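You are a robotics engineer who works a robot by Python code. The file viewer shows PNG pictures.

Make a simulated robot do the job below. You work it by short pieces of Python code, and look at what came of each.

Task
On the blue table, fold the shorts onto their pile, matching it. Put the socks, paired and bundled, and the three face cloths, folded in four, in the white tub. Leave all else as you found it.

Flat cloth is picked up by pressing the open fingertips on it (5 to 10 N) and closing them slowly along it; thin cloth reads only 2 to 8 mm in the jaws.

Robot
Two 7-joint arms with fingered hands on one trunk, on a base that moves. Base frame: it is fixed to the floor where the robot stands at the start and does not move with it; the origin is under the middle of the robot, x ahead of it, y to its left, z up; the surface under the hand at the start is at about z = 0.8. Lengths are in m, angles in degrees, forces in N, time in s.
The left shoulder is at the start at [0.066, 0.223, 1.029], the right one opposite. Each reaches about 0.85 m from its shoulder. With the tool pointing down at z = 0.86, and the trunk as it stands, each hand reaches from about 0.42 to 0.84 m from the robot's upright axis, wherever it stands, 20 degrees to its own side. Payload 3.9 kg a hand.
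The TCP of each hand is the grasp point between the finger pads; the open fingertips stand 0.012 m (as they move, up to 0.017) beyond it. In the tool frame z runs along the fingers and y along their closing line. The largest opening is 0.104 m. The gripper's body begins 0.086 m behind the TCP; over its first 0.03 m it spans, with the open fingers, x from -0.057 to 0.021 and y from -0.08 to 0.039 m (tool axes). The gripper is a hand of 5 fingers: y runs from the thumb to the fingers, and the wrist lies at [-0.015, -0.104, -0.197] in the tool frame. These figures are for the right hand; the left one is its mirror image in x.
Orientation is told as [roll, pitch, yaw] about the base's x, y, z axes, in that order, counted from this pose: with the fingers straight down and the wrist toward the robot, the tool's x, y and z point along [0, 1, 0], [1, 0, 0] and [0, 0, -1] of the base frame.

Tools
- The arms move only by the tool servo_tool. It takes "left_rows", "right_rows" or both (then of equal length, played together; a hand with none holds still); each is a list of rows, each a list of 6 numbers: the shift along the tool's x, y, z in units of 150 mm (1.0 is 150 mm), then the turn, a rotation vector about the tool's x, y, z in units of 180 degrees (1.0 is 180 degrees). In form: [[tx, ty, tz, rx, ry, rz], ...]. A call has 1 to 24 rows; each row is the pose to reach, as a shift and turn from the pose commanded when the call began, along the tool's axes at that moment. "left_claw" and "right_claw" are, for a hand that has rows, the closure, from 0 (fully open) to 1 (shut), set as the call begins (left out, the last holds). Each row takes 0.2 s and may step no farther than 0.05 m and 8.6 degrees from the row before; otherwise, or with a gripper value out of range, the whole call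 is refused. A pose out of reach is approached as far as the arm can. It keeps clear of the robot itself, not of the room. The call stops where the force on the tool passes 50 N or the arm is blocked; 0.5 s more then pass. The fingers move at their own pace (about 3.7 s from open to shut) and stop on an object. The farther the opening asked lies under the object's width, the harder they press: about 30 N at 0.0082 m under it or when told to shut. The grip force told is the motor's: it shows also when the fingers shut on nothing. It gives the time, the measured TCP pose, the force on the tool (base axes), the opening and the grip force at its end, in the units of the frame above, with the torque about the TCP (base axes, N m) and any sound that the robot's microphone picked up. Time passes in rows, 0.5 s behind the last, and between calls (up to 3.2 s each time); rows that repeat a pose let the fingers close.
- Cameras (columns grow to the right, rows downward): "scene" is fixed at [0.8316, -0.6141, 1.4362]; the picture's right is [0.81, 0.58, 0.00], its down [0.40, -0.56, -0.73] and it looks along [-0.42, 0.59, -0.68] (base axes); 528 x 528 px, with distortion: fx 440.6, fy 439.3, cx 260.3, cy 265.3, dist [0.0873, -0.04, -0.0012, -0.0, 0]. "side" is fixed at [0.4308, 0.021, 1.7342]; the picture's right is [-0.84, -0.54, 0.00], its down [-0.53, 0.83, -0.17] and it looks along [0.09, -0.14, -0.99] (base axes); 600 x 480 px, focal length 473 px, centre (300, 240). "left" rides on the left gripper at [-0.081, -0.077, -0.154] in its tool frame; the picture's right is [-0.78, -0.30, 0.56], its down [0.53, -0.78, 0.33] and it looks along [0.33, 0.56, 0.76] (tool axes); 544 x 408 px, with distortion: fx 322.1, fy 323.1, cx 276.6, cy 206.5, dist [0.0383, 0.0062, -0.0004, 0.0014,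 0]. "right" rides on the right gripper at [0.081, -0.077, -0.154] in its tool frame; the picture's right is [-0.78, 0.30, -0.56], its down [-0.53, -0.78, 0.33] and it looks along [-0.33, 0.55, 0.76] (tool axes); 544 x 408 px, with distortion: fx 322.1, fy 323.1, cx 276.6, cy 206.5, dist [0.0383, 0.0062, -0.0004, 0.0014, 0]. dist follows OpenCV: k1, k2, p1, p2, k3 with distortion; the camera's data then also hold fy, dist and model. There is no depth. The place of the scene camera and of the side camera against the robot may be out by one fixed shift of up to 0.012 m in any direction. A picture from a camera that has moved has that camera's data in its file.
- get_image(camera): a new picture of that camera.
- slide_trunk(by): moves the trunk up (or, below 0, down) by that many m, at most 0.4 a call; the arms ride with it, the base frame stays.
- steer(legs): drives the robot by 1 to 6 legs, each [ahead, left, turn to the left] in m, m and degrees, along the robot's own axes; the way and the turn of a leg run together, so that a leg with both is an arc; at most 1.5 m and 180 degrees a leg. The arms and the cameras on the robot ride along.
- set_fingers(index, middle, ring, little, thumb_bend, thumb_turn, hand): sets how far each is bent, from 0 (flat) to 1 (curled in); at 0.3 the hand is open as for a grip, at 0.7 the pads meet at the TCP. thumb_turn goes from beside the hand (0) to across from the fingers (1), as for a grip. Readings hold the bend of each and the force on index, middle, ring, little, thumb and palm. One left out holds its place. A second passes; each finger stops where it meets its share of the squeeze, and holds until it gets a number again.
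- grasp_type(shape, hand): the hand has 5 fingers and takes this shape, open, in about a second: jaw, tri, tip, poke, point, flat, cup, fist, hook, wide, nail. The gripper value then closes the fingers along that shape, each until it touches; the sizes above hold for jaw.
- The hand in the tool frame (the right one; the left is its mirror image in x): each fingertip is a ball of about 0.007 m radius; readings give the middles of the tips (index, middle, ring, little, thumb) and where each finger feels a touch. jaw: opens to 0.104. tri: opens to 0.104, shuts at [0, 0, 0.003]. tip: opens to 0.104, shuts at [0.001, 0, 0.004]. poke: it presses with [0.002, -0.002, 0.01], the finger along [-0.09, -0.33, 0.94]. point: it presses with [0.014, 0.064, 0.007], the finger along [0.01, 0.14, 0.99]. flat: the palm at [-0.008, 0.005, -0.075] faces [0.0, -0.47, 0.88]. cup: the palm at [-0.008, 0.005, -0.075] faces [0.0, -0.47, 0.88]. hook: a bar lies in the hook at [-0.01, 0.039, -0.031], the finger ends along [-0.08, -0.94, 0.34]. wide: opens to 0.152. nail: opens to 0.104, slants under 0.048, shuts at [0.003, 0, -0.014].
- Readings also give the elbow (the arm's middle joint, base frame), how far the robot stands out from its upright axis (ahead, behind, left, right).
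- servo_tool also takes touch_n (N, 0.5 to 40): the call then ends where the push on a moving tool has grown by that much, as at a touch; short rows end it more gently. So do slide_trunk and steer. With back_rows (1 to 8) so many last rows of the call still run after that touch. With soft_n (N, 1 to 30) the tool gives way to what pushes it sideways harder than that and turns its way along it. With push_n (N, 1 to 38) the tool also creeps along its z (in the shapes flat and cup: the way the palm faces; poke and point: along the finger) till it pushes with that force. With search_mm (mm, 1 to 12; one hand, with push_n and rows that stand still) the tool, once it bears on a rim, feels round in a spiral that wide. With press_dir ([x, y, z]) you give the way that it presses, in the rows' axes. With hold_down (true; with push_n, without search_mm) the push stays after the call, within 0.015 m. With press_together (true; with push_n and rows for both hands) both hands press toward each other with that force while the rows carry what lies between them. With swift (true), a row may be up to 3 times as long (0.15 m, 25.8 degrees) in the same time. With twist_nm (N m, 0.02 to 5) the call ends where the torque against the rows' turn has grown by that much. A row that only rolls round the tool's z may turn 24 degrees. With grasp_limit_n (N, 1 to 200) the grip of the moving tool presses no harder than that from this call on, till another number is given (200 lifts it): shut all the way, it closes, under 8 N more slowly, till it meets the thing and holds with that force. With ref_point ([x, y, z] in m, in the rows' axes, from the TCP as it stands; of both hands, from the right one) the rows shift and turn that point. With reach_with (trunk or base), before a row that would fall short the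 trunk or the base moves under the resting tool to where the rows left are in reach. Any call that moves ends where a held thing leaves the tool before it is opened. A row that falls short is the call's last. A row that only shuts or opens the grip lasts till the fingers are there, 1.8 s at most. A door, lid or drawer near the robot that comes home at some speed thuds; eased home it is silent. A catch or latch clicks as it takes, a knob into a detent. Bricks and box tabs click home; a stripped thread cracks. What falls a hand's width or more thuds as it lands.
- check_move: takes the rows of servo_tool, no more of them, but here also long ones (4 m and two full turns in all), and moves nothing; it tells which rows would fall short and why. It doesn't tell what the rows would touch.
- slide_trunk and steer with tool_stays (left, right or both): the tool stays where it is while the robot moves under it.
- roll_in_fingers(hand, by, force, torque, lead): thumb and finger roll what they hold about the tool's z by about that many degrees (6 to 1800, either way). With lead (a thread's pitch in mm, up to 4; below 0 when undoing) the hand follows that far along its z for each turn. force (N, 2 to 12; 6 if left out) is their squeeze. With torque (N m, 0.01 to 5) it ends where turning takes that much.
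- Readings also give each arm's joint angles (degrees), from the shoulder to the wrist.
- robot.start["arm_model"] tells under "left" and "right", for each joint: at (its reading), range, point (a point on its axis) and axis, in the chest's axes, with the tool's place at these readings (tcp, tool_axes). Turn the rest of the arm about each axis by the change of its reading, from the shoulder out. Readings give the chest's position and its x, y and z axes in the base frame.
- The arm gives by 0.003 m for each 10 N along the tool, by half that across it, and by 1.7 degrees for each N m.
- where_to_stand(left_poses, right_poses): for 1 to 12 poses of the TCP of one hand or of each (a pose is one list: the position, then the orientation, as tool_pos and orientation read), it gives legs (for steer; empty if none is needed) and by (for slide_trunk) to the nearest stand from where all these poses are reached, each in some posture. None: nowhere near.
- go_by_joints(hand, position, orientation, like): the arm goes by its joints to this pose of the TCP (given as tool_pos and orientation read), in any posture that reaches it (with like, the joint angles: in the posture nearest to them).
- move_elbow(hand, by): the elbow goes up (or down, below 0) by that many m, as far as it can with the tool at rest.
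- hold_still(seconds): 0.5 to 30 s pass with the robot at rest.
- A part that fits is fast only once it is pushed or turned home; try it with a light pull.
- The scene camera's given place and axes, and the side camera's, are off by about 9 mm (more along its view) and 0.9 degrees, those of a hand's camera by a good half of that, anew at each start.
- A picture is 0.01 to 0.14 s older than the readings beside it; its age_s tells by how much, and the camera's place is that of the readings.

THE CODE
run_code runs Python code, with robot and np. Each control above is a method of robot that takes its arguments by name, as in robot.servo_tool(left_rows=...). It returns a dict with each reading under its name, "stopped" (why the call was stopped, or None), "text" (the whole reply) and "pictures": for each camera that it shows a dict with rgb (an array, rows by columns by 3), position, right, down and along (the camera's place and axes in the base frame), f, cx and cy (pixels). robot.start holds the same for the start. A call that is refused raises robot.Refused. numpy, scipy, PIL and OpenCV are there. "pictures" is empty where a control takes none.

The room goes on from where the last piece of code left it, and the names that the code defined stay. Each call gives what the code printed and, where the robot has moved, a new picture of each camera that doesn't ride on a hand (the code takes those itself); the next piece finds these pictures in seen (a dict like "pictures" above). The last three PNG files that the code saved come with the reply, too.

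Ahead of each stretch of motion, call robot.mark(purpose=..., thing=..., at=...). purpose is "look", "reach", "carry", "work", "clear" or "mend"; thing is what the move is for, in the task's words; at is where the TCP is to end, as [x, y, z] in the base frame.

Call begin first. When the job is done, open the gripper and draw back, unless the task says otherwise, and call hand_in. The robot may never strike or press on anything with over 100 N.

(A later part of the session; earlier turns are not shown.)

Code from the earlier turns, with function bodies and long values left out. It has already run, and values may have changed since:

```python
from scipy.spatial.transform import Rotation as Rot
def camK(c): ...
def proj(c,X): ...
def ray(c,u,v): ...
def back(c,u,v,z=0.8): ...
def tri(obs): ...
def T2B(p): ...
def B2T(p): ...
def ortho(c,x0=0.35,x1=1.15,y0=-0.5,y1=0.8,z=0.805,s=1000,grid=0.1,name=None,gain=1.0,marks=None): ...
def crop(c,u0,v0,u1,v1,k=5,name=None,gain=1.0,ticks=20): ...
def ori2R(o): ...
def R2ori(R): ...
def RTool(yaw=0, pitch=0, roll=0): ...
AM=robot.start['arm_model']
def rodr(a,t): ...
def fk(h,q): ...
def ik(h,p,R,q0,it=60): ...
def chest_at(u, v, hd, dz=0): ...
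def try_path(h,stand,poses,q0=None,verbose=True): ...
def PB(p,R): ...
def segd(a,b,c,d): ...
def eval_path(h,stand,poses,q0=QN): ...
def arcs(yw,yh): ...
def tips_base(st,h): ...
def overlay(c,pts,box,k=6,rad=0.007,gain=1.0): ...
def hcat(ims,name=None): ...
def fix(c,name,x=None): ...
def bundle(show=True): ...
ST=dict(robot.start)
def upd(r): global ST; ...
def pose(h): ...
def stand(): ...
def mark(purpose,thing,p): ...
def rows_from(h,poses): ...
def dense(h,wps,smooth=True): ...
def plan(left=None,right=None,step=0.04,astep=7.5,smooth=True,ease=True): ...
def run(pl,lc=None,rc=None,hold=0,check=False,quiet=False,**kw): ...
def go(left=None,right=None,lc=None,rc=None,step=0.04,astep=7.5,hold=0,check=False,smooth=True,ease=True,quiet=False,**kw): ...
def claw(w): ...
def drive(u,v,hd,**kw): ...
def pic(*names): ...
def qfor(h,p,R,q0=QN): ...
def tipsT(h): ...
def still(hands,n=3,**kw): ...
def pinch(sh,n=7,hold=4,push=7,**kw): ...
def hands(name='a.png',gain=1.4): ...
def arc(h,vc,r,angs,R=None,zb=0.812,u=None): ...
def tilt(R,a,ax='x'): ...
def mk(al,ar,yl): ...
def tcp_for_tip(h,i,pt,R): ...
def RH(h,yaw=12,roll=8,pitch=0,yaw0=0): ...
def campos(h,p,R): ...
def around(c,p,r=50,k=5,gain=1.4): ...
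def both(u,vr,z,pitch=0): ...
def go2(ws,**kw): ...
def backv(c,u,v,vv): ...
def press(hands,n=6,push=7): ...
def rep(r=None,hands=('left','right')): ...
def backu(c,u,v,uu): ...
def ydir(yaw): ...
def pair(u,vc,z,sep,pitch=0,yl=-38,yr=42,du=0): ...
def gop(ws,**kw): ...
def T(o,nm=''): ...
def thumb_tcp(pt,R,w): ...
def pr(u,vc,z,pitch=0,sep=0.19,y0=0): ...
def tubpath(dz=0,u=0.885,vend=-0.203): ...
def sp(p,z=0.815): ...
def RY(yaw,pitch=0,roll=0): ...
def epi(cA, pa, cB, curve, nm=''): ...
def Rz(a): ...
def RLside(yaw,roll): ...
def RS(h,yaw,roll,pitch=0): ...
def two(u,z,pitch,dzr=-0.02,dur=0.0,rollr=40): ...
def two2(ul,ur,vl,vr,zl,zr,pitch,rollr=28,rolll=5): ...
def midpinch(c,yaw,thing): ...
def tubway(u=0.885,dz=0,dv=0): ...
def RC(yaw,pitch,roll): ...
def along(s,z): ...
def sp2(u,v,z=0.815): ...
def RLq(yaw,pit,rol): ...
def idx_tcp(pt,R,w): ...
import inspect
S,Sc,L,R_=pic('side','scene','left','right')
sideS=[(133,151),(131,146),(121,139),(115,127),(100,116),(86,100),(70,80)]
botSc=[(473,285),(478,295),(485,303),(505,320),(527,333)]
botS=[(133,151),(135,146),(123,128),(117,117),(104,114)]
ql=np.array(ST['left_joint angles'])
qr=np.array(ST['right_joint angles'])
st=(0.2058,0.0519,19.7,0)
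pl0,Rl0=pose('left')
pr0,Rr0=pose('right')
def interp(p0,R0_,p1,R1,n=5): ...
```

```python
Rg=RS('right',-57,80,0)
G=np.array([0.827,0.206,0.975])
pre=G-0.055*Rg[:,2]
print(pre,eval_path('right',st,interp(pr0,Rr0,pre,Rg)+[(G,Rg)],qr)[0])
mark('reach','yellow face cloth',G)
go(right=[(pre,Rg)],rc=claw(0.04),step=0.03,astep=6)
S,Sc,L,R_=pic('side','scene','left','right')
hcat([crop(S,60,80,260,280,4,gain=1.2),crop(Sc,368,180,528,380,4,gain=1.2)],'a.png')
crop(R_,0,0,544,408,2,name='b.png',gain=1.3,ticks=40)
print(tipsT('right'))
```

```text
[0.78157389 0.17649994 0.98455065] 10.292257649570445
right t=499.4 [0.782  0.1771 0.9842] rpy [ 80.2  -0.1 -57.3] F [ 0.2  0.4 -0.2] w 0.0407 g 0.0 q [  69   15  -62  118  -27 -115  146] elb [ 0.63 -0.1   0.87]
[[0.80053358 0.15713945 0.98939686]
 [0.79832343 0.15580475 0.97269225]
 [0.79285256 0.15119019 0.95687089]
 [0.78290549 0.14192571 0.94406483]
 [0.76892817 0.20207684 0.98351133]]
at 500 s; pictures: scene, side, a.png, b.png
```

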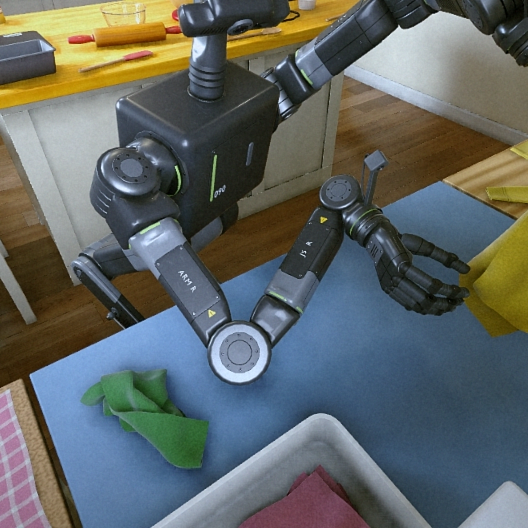

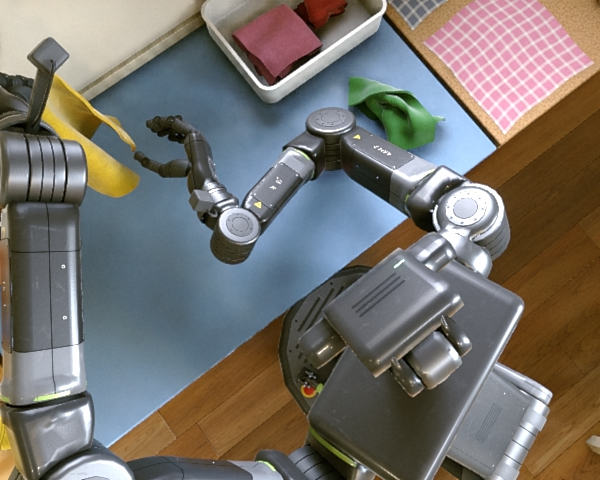

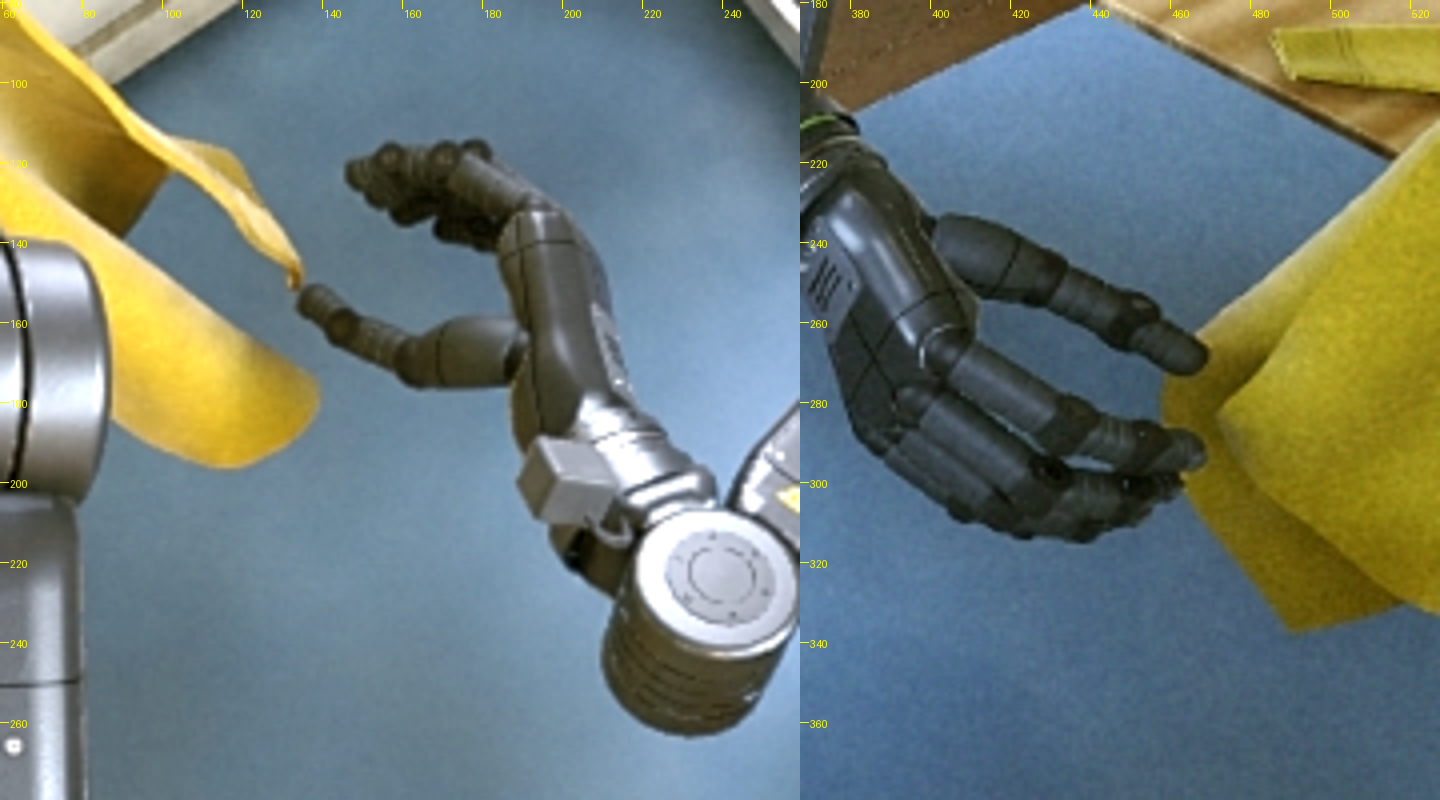

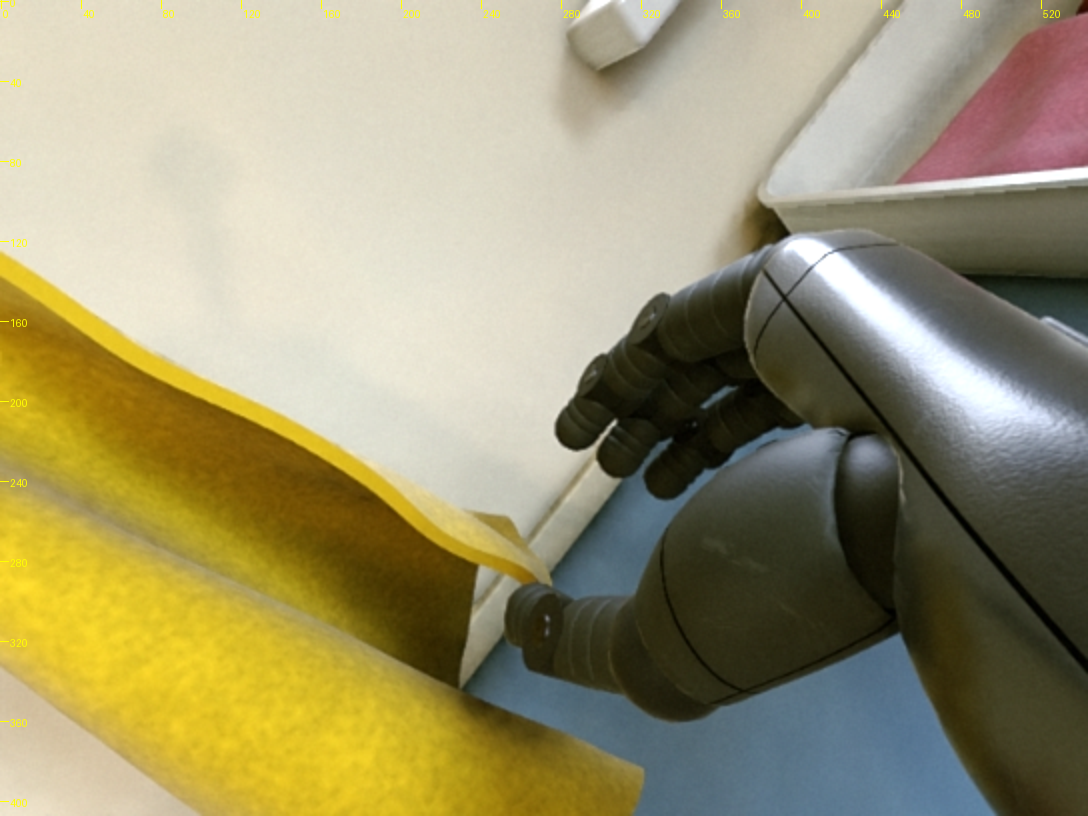

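```python
T([(Sc,473,285),(S,133,151),(R_,274,292)],'B')
for px in [(240,279),(220,268),(190,240),(150,215)]:
    epi(R_,px,S,sideS,'side %s'%(px,))
qr=np.array(ST['right_joint angles']);pr0,Rr0=pose('right')
for yaw in [-57,-52,-48]:
    Rg=RS('right',yaw,78,0)
    m,P_,qs=eval_path('right',st,interp(pr0,Rr0,G,Rg),qr)
    print(yaw,m,np.round(qs[-1]),np.round(P_[-1],3).tolist())
print(ST['right_elbow'],B2T(ST['right_elbow']))
```

```text
B [0.792 0.204 0.967] [[0.0, 0.1], [2.6, -2.4], [-5.8, 8.9]]
side (240, 279) [0.841 0.211 0.963] err 0.3 [116.8 130.6]
side (220, 268) [0.826 0.21  0.988] err 0.1 [116.8 130.6]
side (190, 240) [0.914 0.221 0.985] err 0.0 [82.8 96. ]
side (150, 215) [0.889 0.218 1.031] err 0.2 [80.4 93. ]
-57 14.42251825421296 [ 49.  -9. -34. 105. -49. -87. 121.] [[0.32, -0.069, 1.029], [0.344, -0.134, 1.029], [0.395, -0.101, 0.952], [0.522, -0.007, 0.784], [0.557, 0.062, 0.845], [0.606, 0.187, 1.001], [0.66, 0.182, 0.992]]
-52 16.264819102170733 [ 48.  -6. -33. 108. -43. -84. 119.] [[0.32, -0.069, 1.029], [0.344, -0.134, 1.029], [0.395, -0.105, 0.951], [0.524, -0.021, 0.779], [0.559, 0.047, 0.842], [0.608, 0.168, 1.001], [0.662, 0.168, 0.992]]
-48 17.433022283940968 [ 48.  -4. -31. 110. -39. -81. 117.] [[0.32, -0.069, 1.029], [0.344, -0.134, 1.029], [0.396, -0.108, 0.95], [0.526, -0.031, 0.776], [0.562, 0.034, 0.84], [0.611, 0.152, 1.001], [0.666, 0.157, 0.992]]
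[0.557, -0.308, 0.866] [ 0.62822443 -0.10221087  0.866     ]
at 500 s; pictures: none, as the robot has not moved
```

```python
from scipy.optimize import least_squares
def ik_el(h,p,R,q0,ez,st=st):
    c_,C_=chest_at(*st)
    def f(q):
        x,Rx,pts,axs=fk(h,q)
        return np.r_[C_.T@(np.array(p)-c_)-x,0.3*Rot.from_matrix(C_.T@R@Rx.T).as_rotvec(),(C_@pts[3]+c_)[2]-ez]
    r=least_squares(f,q0);x,Rx,pts,axs=fk(h,r.x)
    return np.round(r.x),r.cost,np.round(pts@C_.T+c_,3)
c_,C_=chest_at(*st);x,Rx,pts,axs=fk('right',qr);print(np.round(pts@C_.T+c_,3))
ez=(pts@C_.T+c_)[3,2]
for yaw,roll in [(-57,80),(-52,78),(-48,78),(-50,70),(-50,88)]:
    q,cost,pp=ik_el('right',G,RS('right',yaw,roll,0),qr,ez);print(yaw,roll,q,round(cost,8),pp[3])
```

```text
[[ 0.32  -0.069  1.029]
 [ 0.344 -0.134  1.029]
 [ 0.428 -0.131  0.978]
 [ 0.626 -0.104  0.864]
 [ 0.614 -0.014  0.903]
 [ 0.555  0.156  1.002]
 [ 0.609  0.152  0.994]]
-57 80 [  69.   12.  -60.  105.  -27. -104.  148.] 0.0 [ 0.623 -0.086  0.864]
-52 78 [  69.   14.  -58.  108.  -22. -101.  145.] 0.0 [ 0.625 -0.102  0.864]
-48 78 [ 68.  17. -57. 110. -19. -97. 145.] 0.0 [ 0.627 -0.117  0.864]
-50 70 [  68.   12.  -52.  108.  -16. -103.  135.] 0.0 [ 0.624 -0.091  0.864]
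-50 88 [ 68.  18. -64. 109. -27. -95. 157.] 0.0 [ 0.627 -0.125  0.864]
at 500 s; pictures: none, as the robot has not moved
```

```python
Rg=RS('right',-55,80,0)
G=np.array([0.829,0.208,0.976])
mark('reach','yellow face cloth',G)
go(right=[((0.803,0.196,0.981),Rg),(G,Rg)],step=0.015,astep=6)
S,Sc,L,R_=pic('side','scene','left','right')
hcat([crop(S,60,80,220,240,5,gain=1.2),crop(Sc,368,200,528,360,5,gain=1.2)],'a.png')
crop(R_,0,0,544,408,2,name='b.png',gain=1.3,ticks=40)
print(tipsT('right'))
```

```text
STOPPED: stopped in row 3 (right hand): the arm was blocked (forearm on something outside); the commanded pose is now the measured one
  > the right forearm leant on something, up to 40 N
  > hardest press of base, trunk or arm so far: 37 N
  > stops so far: 1
  > stopped in row 3 (right hand): the arm was blocked (forearm on something outside); the commanded pose is now the measured one
right t=501.6 [0.7885 0.1807 0.9897] rpy [ 80.6  -0.3 -56.9] F [ 0.4  1.  -0.4] w 0.0407 g 0.0 q [  70   15  -63  116  -25 -114  147] elb [ 0.63 -0.1   0.88]
[[0.80719429 0.16088951 0.99502406]
 [0.80512316 0.15955421 0.9783017 ]
 [0.79980761 0.15491551 0.96243451]
 [0.79002533 0.14559299 0.94954392]
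 [0.77532129 0.2056097  0.98893092]]
at 502 s; hardest press of base, trunk or arm so far: 37 N; pictures: scene, side, a.png, b.png
```

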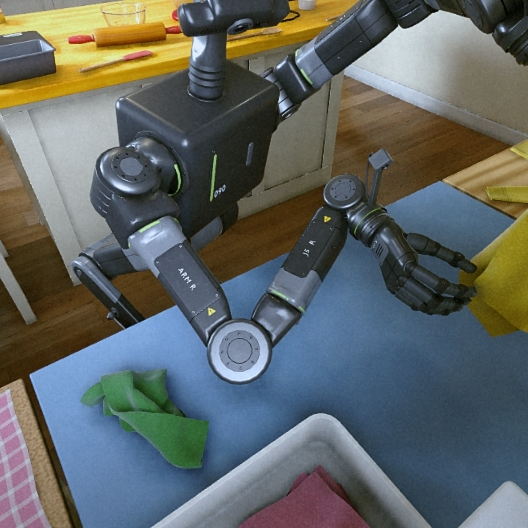

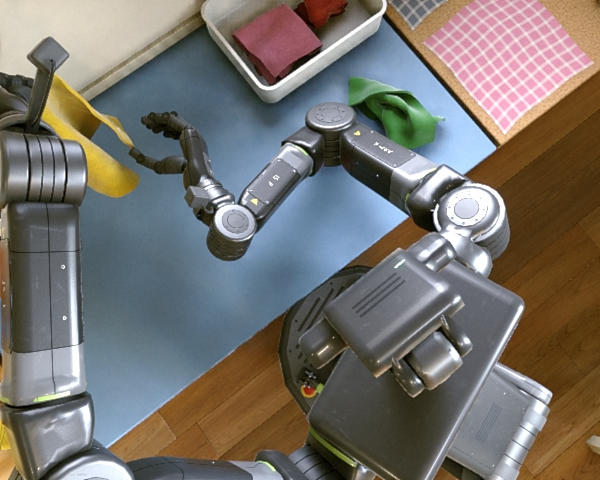

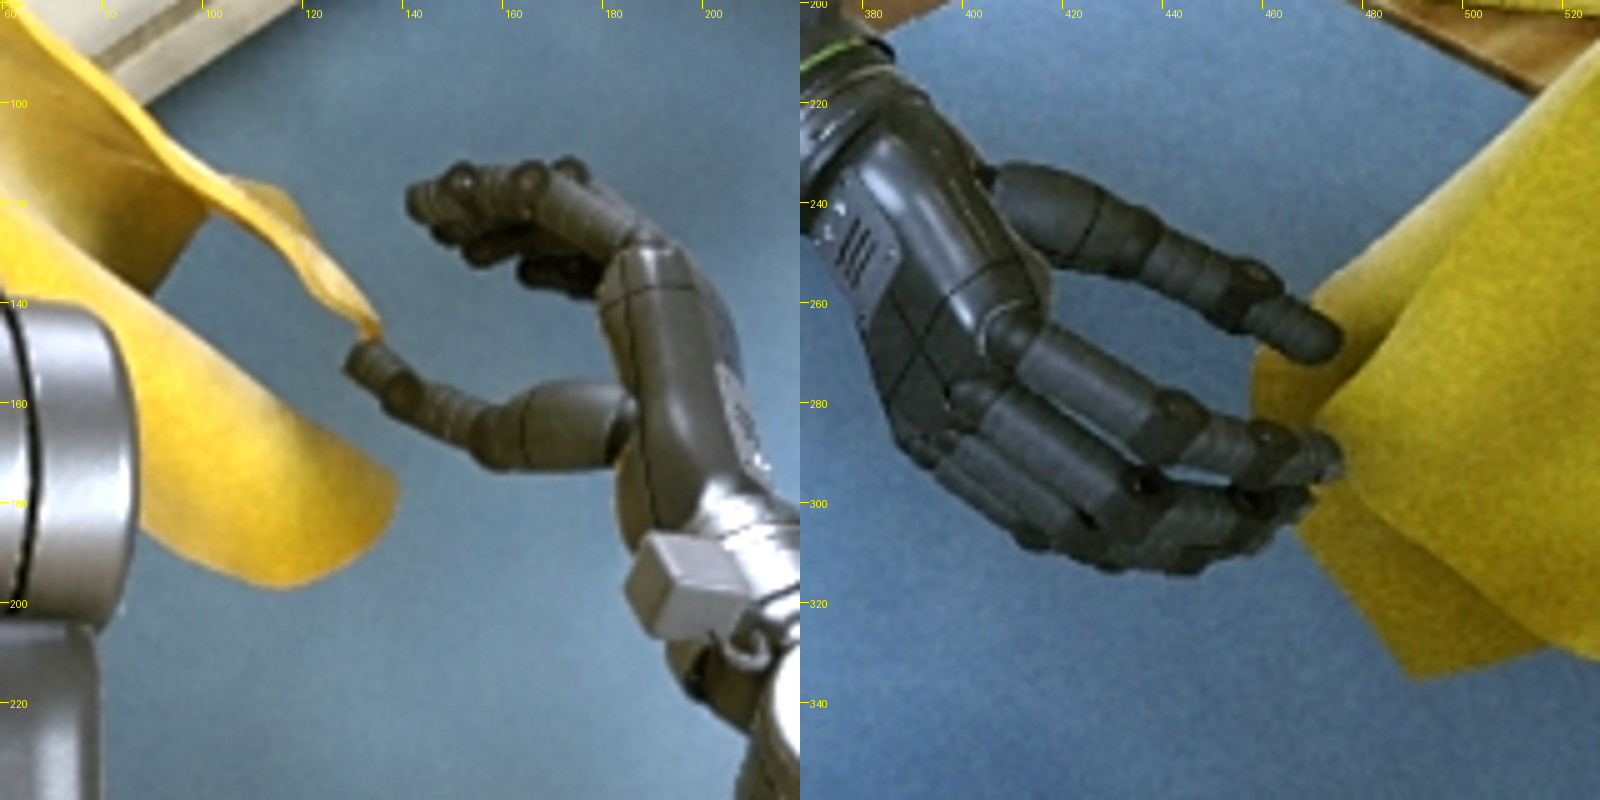

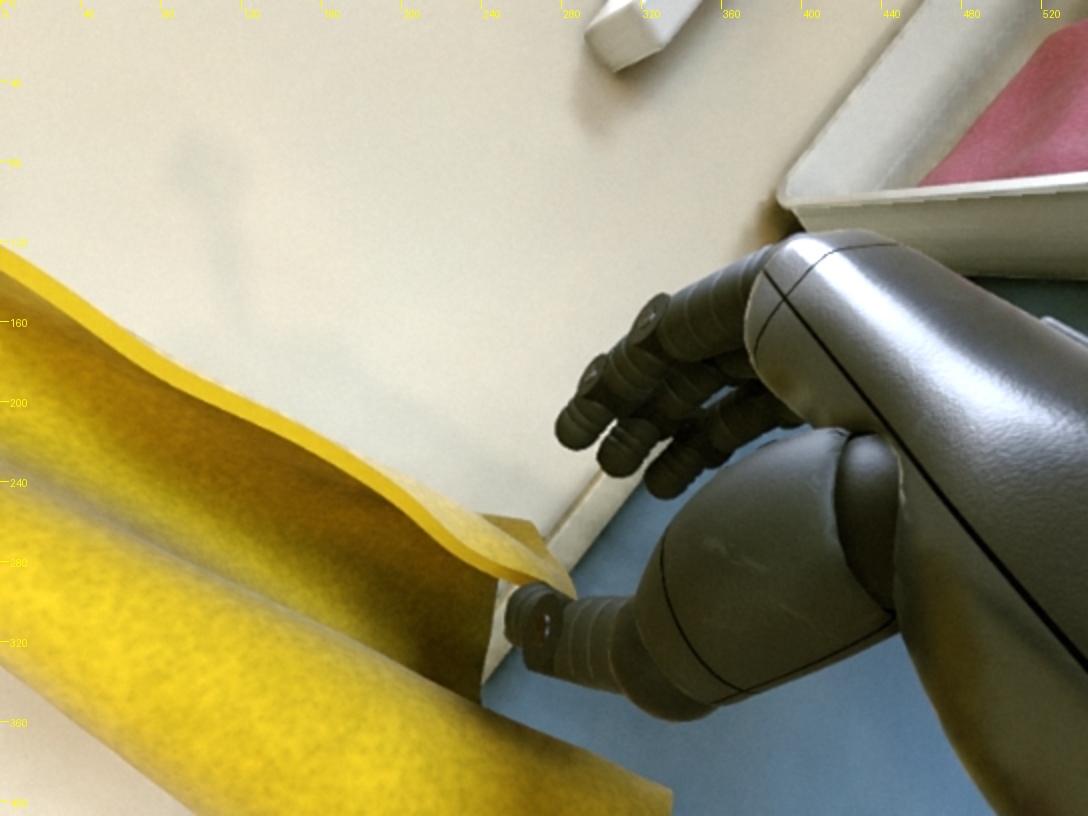

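```python
mark('mend','yellow face cloth',pose('right')[0]+np.array([0,0,0.10]))
r=upd(robot.slide_trunk(by=0.10));rep(r,['left','right']);print(r['stopped'],r['chest position'])
```

```text
> hardest press of base, trunk or arm so far: 37 N
  > stops so far: 1
left t=504.1 [0.8308 0.2511 1.2696] rpy [-32.1 -12.4  34.9] F [0.4 0.3 0.7] w 0.0 g 29.9 q [108   9 -60  65  53 -79  74] elb [0.45 0.41 1.23]
right t=504.1 [0.7897 0.1813 1.0885] rpy [ 80.5  -0.2 -56.9] F [ 0.3  0.6 -0.2] w 0.0407 g 0.1 q [  57   12  -56  109  -30 -104  143] elb [ 0.58 -0.1   0.96]
None [0.2078, -0.0193, 1.1429]
at 504 s; hardest press of base, trunk or arm so far: 37 N; pictures: scene, side
```

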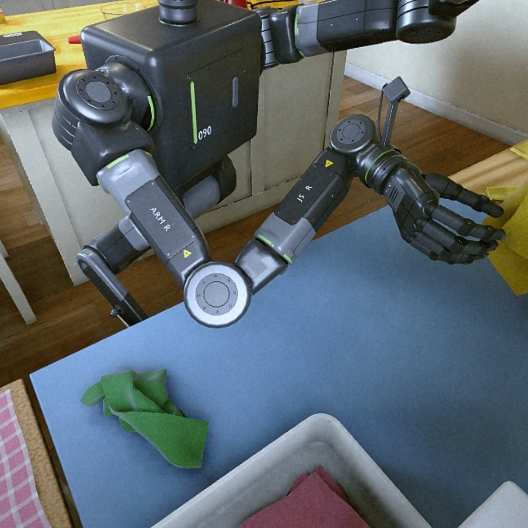

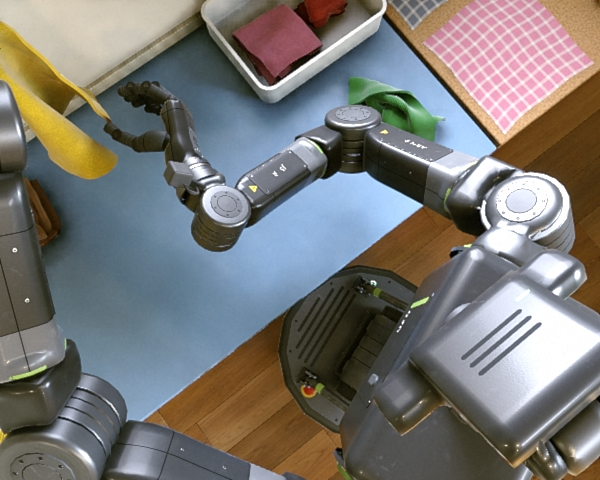

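```python
S,Sc,L,R_=pic('side','scene','left','right')
hcat([crop(S,30,60,190,220,5,gain=1.2),crop(Sc,368,160,528,320,5,gain=1.2)],'a.png')
crop(R_,0,0,544,408,2,name='b.png',gain=1.3,ticks=40)
print(tipsT('right'),pose('left')[0],pose('right')[0],stand())
```

```text
[[0.80836343 0.16151319 1.09376892]
 [0.8062519  0.16018641 1.07705093]
 [0.80089801 0.15555583 1.06119427]
 [0.79108454 0.14623994 1.0483226 ]
 [0.77647617 0.20623669 1.08777554]] [0.83079773 0.25105191 1.2696    ] [0.7896998  0.18131641 1.0885    ] (np.float64(0.2058431789164568), np.float64(0.05192808193615046), 19.7)
at 505 s; hardest press of base, trunk or arm so far: 37 N; pictures: a.png, b.png
```

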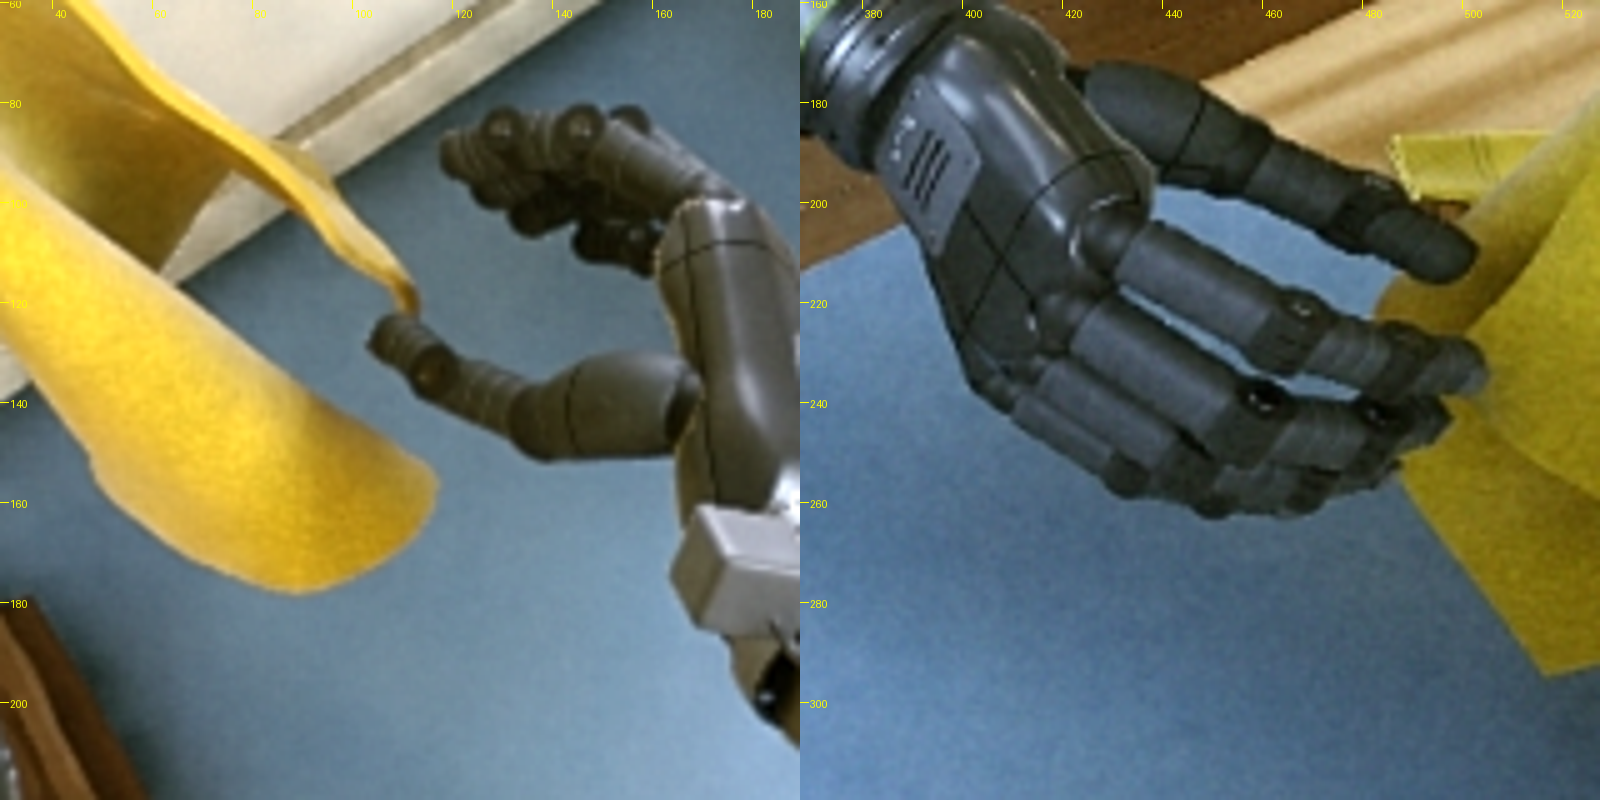

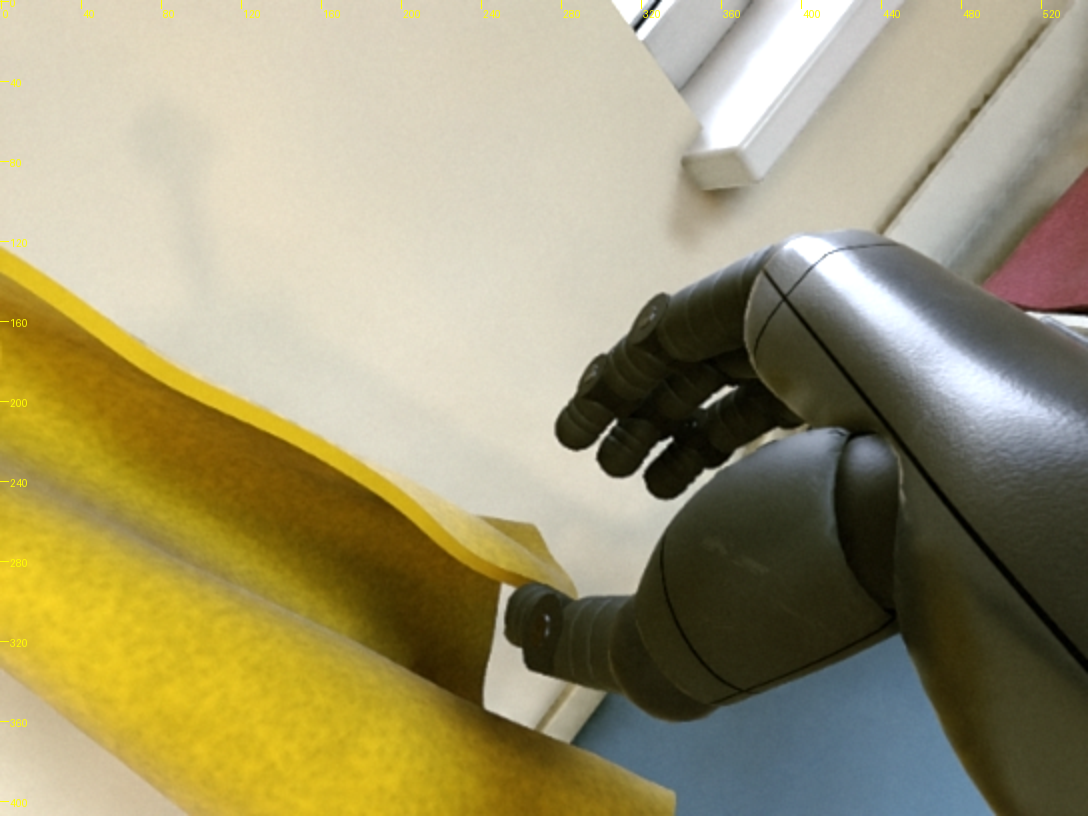

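```python
Rg=RS('right',-54,80,0)
G=np.array([0.829,0.210,1.076])
mark('reach','yellow face cloth',G)
go(right=[((0.805,0.199,1.082),Rg),(G,Rg)],step=0.015,astep=6)
S,Sc,L,R_=pic('side','scene','left','right')
hcat([crop(S,30,40,190,200,5,gain=1.2),crop(Sc,368,160,528,320,5,gain=1.2)],'a.png')
crop(R_,0,0,544,408,2,name='b.png',gain=1.3,ticks=40)
print(tipsT('right'))
```

```text
> hardest press of base, trunk or arm so far: 37 N
  > stops so far: 1
right t=506.9 [0.8282 0.2088 1.0768] rpy [ 80.2  -0.2 -54. ] F [0.4 0.3 0. ] w 0.0407 g 0.1 q [ 59  11 -55 100 -27 -94 146] elb [ 0.58 -0.09  0.96]
[[0.84785173 0.18998142 1.08204361]
 [0.84573922 0.18849812 1.0653389 ]
 [0.84055928 0.18355395 1.04951919]
 [0.83117514 0.17371416 1.03671737]
 [0.81371804 0.23301658 1.07606229]]
at 507 s; hardest press of base, trunk or arm so far: 37 N; pictures: scene, side, a.png, b.png
```

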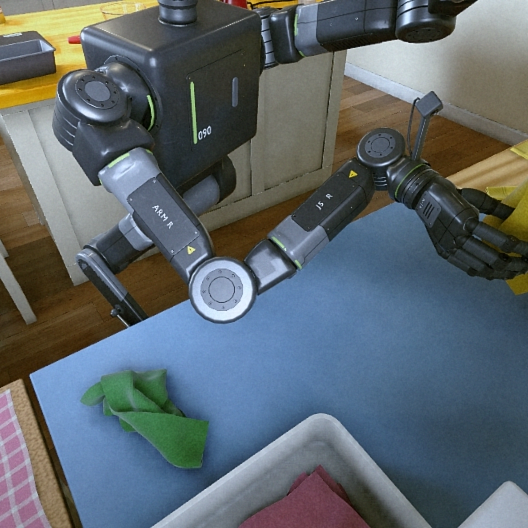

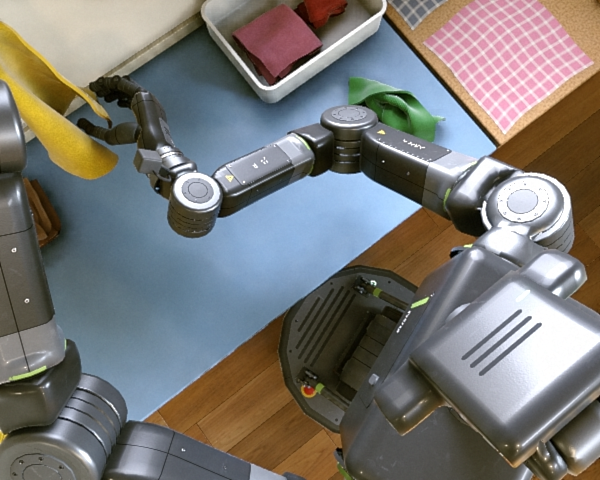

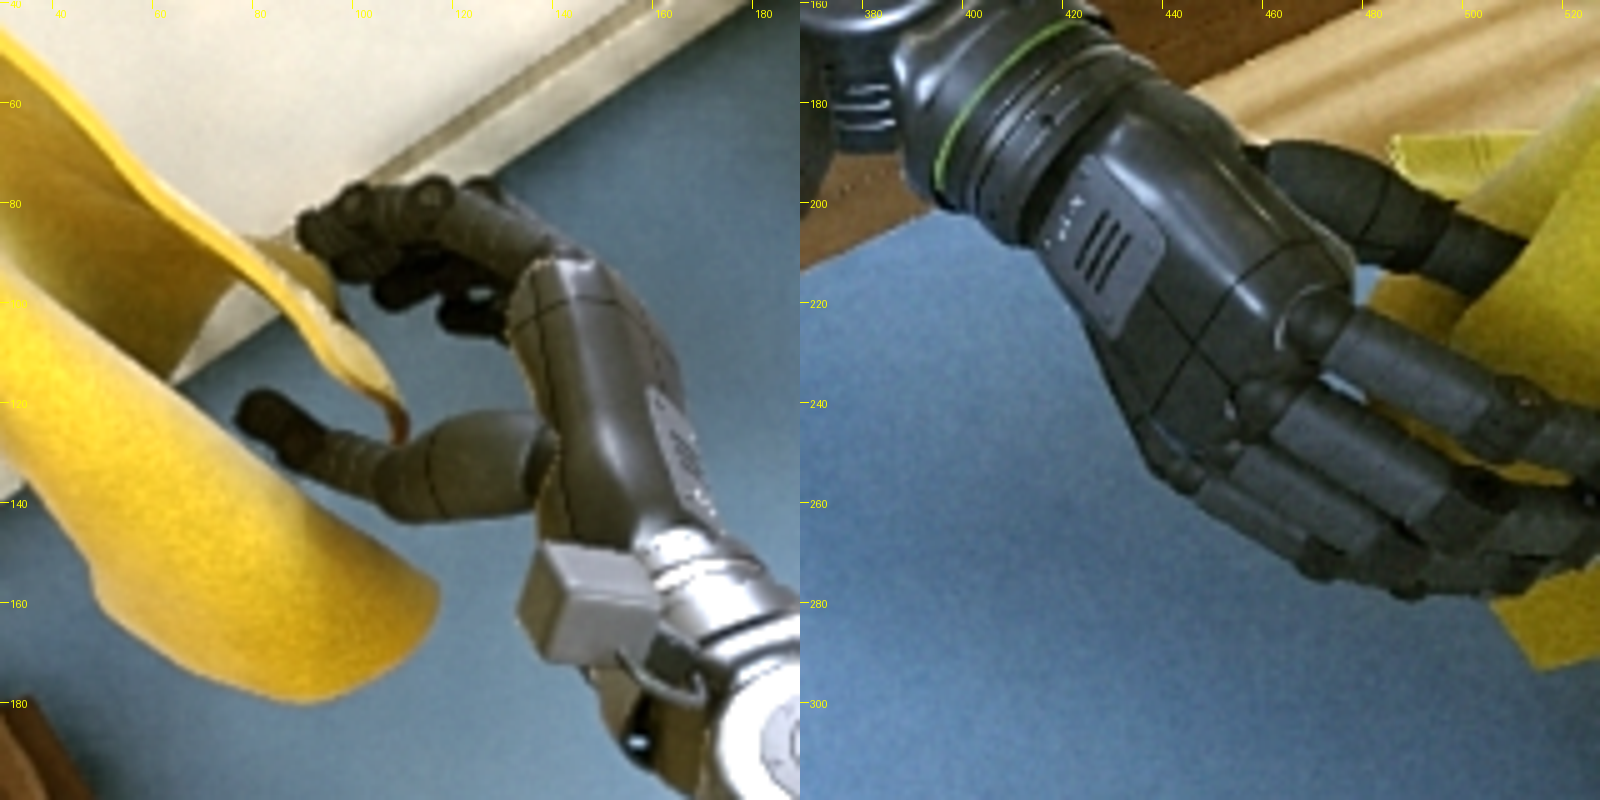

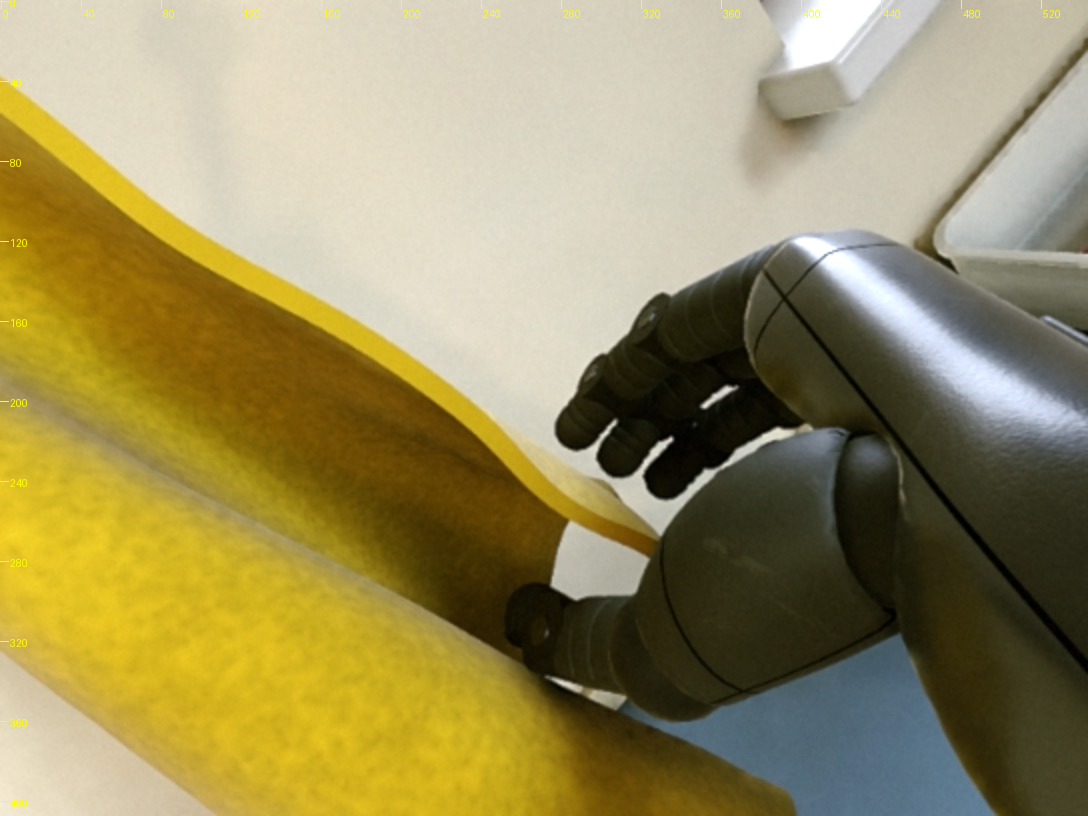

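```python
pinch({'right':(0,0,0)},n=1,hold=1,push=0)
S,Sc,L,R_=pic('side','scene','left','right')
hcat([crop(S,30,40,190,200,5,gain=1.2),crop(Sc,368,160,528,320,5,gain=1.2)],'a.png')
crop(R_,0,0,544,408,2,name='b.png',gain=1.3,ticks=40)
print(tipsT('right'),ST['right_finger forces'])
```

```text
> hardest press of base, trunk or arm so far: 37 N
  > stops so far: 1
right t=511.3 [0.8287 0.2087 1.0769] rpy [ 80.2  -0.2 -54. ] F [ 0.3  0.3 -0.3] w 0.0 g 30.0 q [ 59  11 -55 100 -27 -94 146] elb [ 0.58 -0.09  0.96]
[[0.83644654 0.20765844 1.08354343]
 [0.83046689 0.21052544 1.06468463]
 [0.82512418 0.20583425 1.04896241]
 [0.81316903 0.19511642 1.03640326]
 [0.82920797 0.21572857 1.07882686]] [0.0, 0.0, 0.0, 0.1, 0.1, 0.0]
at 512 s; hardest press of base, trunk or arm so far: 37 N; pictures: scene, side, a.png, b.png
```

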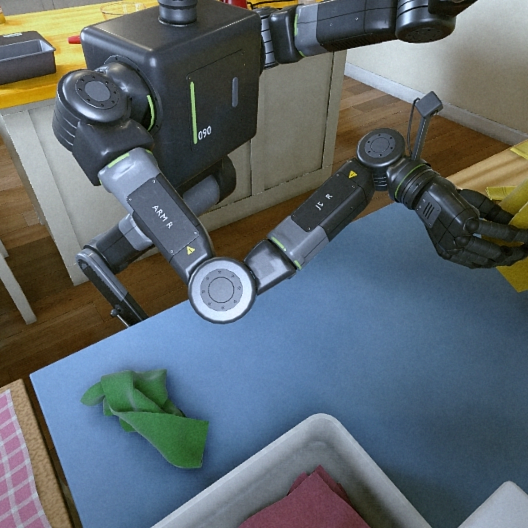

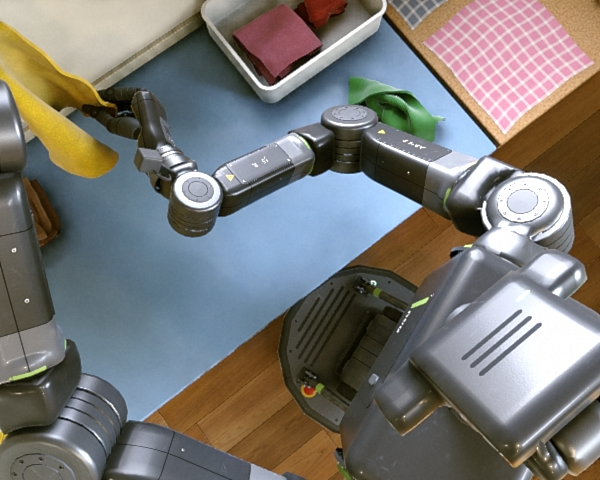

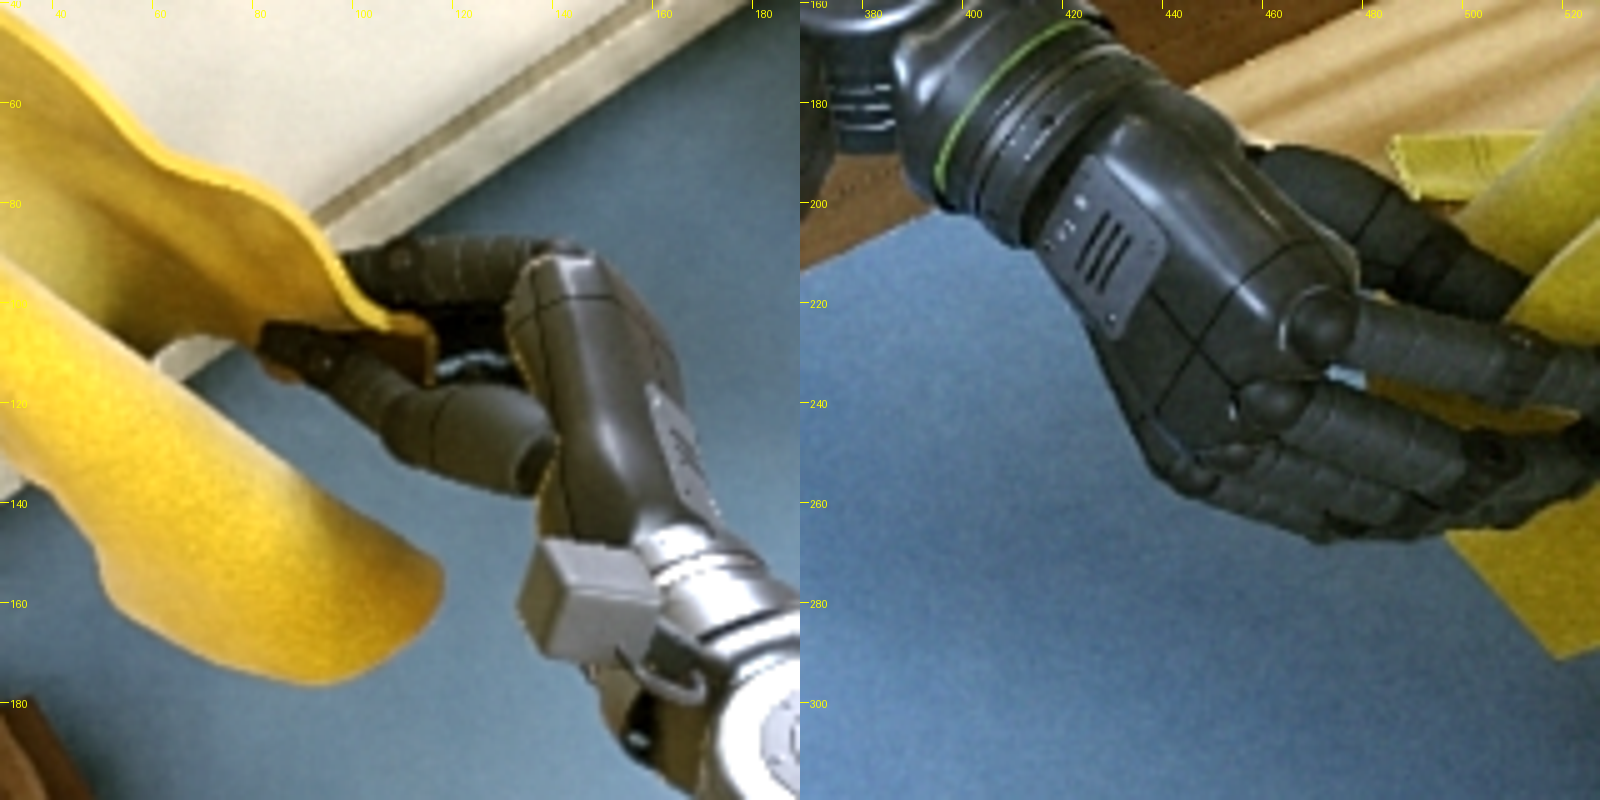

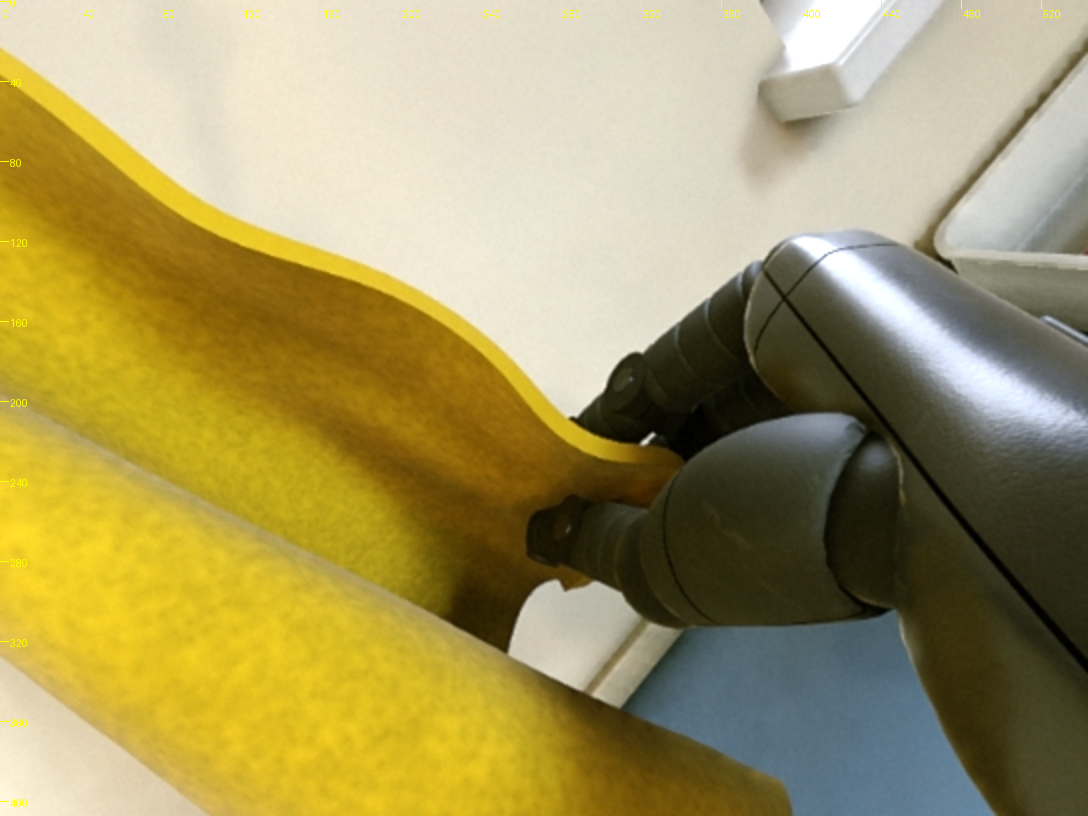

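```python
pl0,Rl0=pose('left');pr0,Rr0=pose('right')
d0=pl0-pr0;print(np.linalg.norm(d0))
m0=(pl0+pr0)/2;m1=np.array([0.755,0.19,1.18])
a0=np.arctan2(d0[2],d0[1])
Rl1=RS('left',0,32,-5);Rr1=RS('right',0,8,-5)
def slerp(Ra,Rb,t): return Rot.from_rotvec(Rot.from_matrix(Rb@Ra.T).as_rotvec()*t).as_matrix()@Ra
ws=[]
for t in [0.25,0.5,0.75,1.0]:
    a=a0*(1-t);d=np.array([0,np.cos(a),np.sin(a)])*0.194;m=m0+(m1-m0)*t
    ws.append(((m+d/2,slerp(Rl0,Rl1,t)),(m-d/2,slerp(Rr0,Rr1,t))))
ql=np.array(ST['left_joint angles']);qr=np.array(ST['right_joint angles'])
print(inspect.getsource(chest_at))
for h,i,q0 in [('left',0,ql),('right',1,qr)]:
    m,P_,qs=eval_path(h,(0.2058,0.0519,19.7,0.10),[pose(h)]+[w[i] for w in ws],q0);print(h,m,np.round(qs[-1]),[np.round(p[3],2).tolist() for p in P_])
gop(ws,check=True)
```

```text
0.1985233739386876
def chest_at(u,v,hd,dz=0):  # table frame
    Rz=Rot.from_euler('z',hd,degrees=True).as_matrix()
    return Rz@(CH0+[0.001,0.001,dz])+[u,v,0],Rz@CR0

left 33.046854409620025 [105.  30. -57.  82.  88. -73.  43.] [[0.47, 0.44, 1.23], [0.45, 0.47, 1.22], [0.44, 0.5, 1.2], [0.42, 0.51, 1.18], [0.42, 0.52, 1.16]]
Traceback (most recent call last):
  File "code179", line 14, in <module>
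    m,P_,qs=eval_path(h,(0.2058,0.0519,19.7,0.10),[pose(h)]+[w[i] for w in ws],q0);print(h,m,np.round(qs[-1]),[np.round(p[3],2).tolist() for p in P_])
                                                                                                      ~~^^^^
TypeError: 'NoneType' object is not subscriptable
at 512 s; hardest press of base, trunk or arm so far: 37 N; pictures: none, as the robot has not moved
```

```python
print(gop(ws,check=True))
for uu,vv,zz,roll,yaw in [(0.755,0.19,1.18,8,0),(0.755,0.19,1.13,8,0),(0.755,0.19,1.12,20,0),(0.78,0.19,1.13,20,0),(0.755,0.19,1.18,28,8),(0.755,0.19,1.15,28,8),(0.755,0.19,1.11,8,0)]:
    m1=np.array([uu,vv,zz]);Rr1=RS('right',yaw,roll,-5);w2=[]
    for t in [0.25,0.5,0.75,1.0]:
        a=a0*(1-t);d=np.array([0,np.cos(a),np.sin(a)])*0.194;m=m0+(m1-m0)*t
        w2.append(((m+d/2,slerp(Rl0,Rl1,t)),(m-d/2,slerp(Rr0,Rr1,t))))
    m,P_,qs=eval_path('right',(0.2058,0.0519,19.7,0.10),[pose('right')]+[w[1] for w in w2],qr)
    print(uu,vv,zz,roll,yaw,m,None if qs is None else np.round(qs[-1]))
```

```text
every row is in reach
left fingertips at the last pose, as now bent (base frame): [[0.808, 0.005, 1.18], [0.813, 0.017, 1.173], [0.816, 0.035, 1.165], [0.824, 0.054, 1.168], [0.798, 0.016, 1.176]]
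right fingertips at the last pose, as now bent (base frame): [[0.75, -0.162, 1.177], [0.739, -0.178, 1.175], [0.733, -0.193, 1.175], [0.728, -0.209, 1.187], [0.738, -0.163, 1.176]]
None
0.755 0.19 1.18 8 0 -2.866689143747692 None
0.755 0.19 1.13 8 0 -3.3570694585841823 None
0.755 0.19 1.12 20 0 -0.549755279818886 None
0.78 0.19 1.13 20 0 2.8082727699469956 [  89.   34.  -39.  111.   50. -110.   75.]
0.755 0.19 1.18 28 8 7.445123630860465 [  92.   37.  -33.  112.   62. -105.   73.]
0.755 0.19 1.15 28 8 9.702835667375837 [  86.   37.  -32.  115.   59. -104.   73.]
0.755 0.19 1.11 8 0 -3.3634469833287417 None
at 512 s; hardest press of base, trunk or arm so far: 37 N; pictures: scene, side
```

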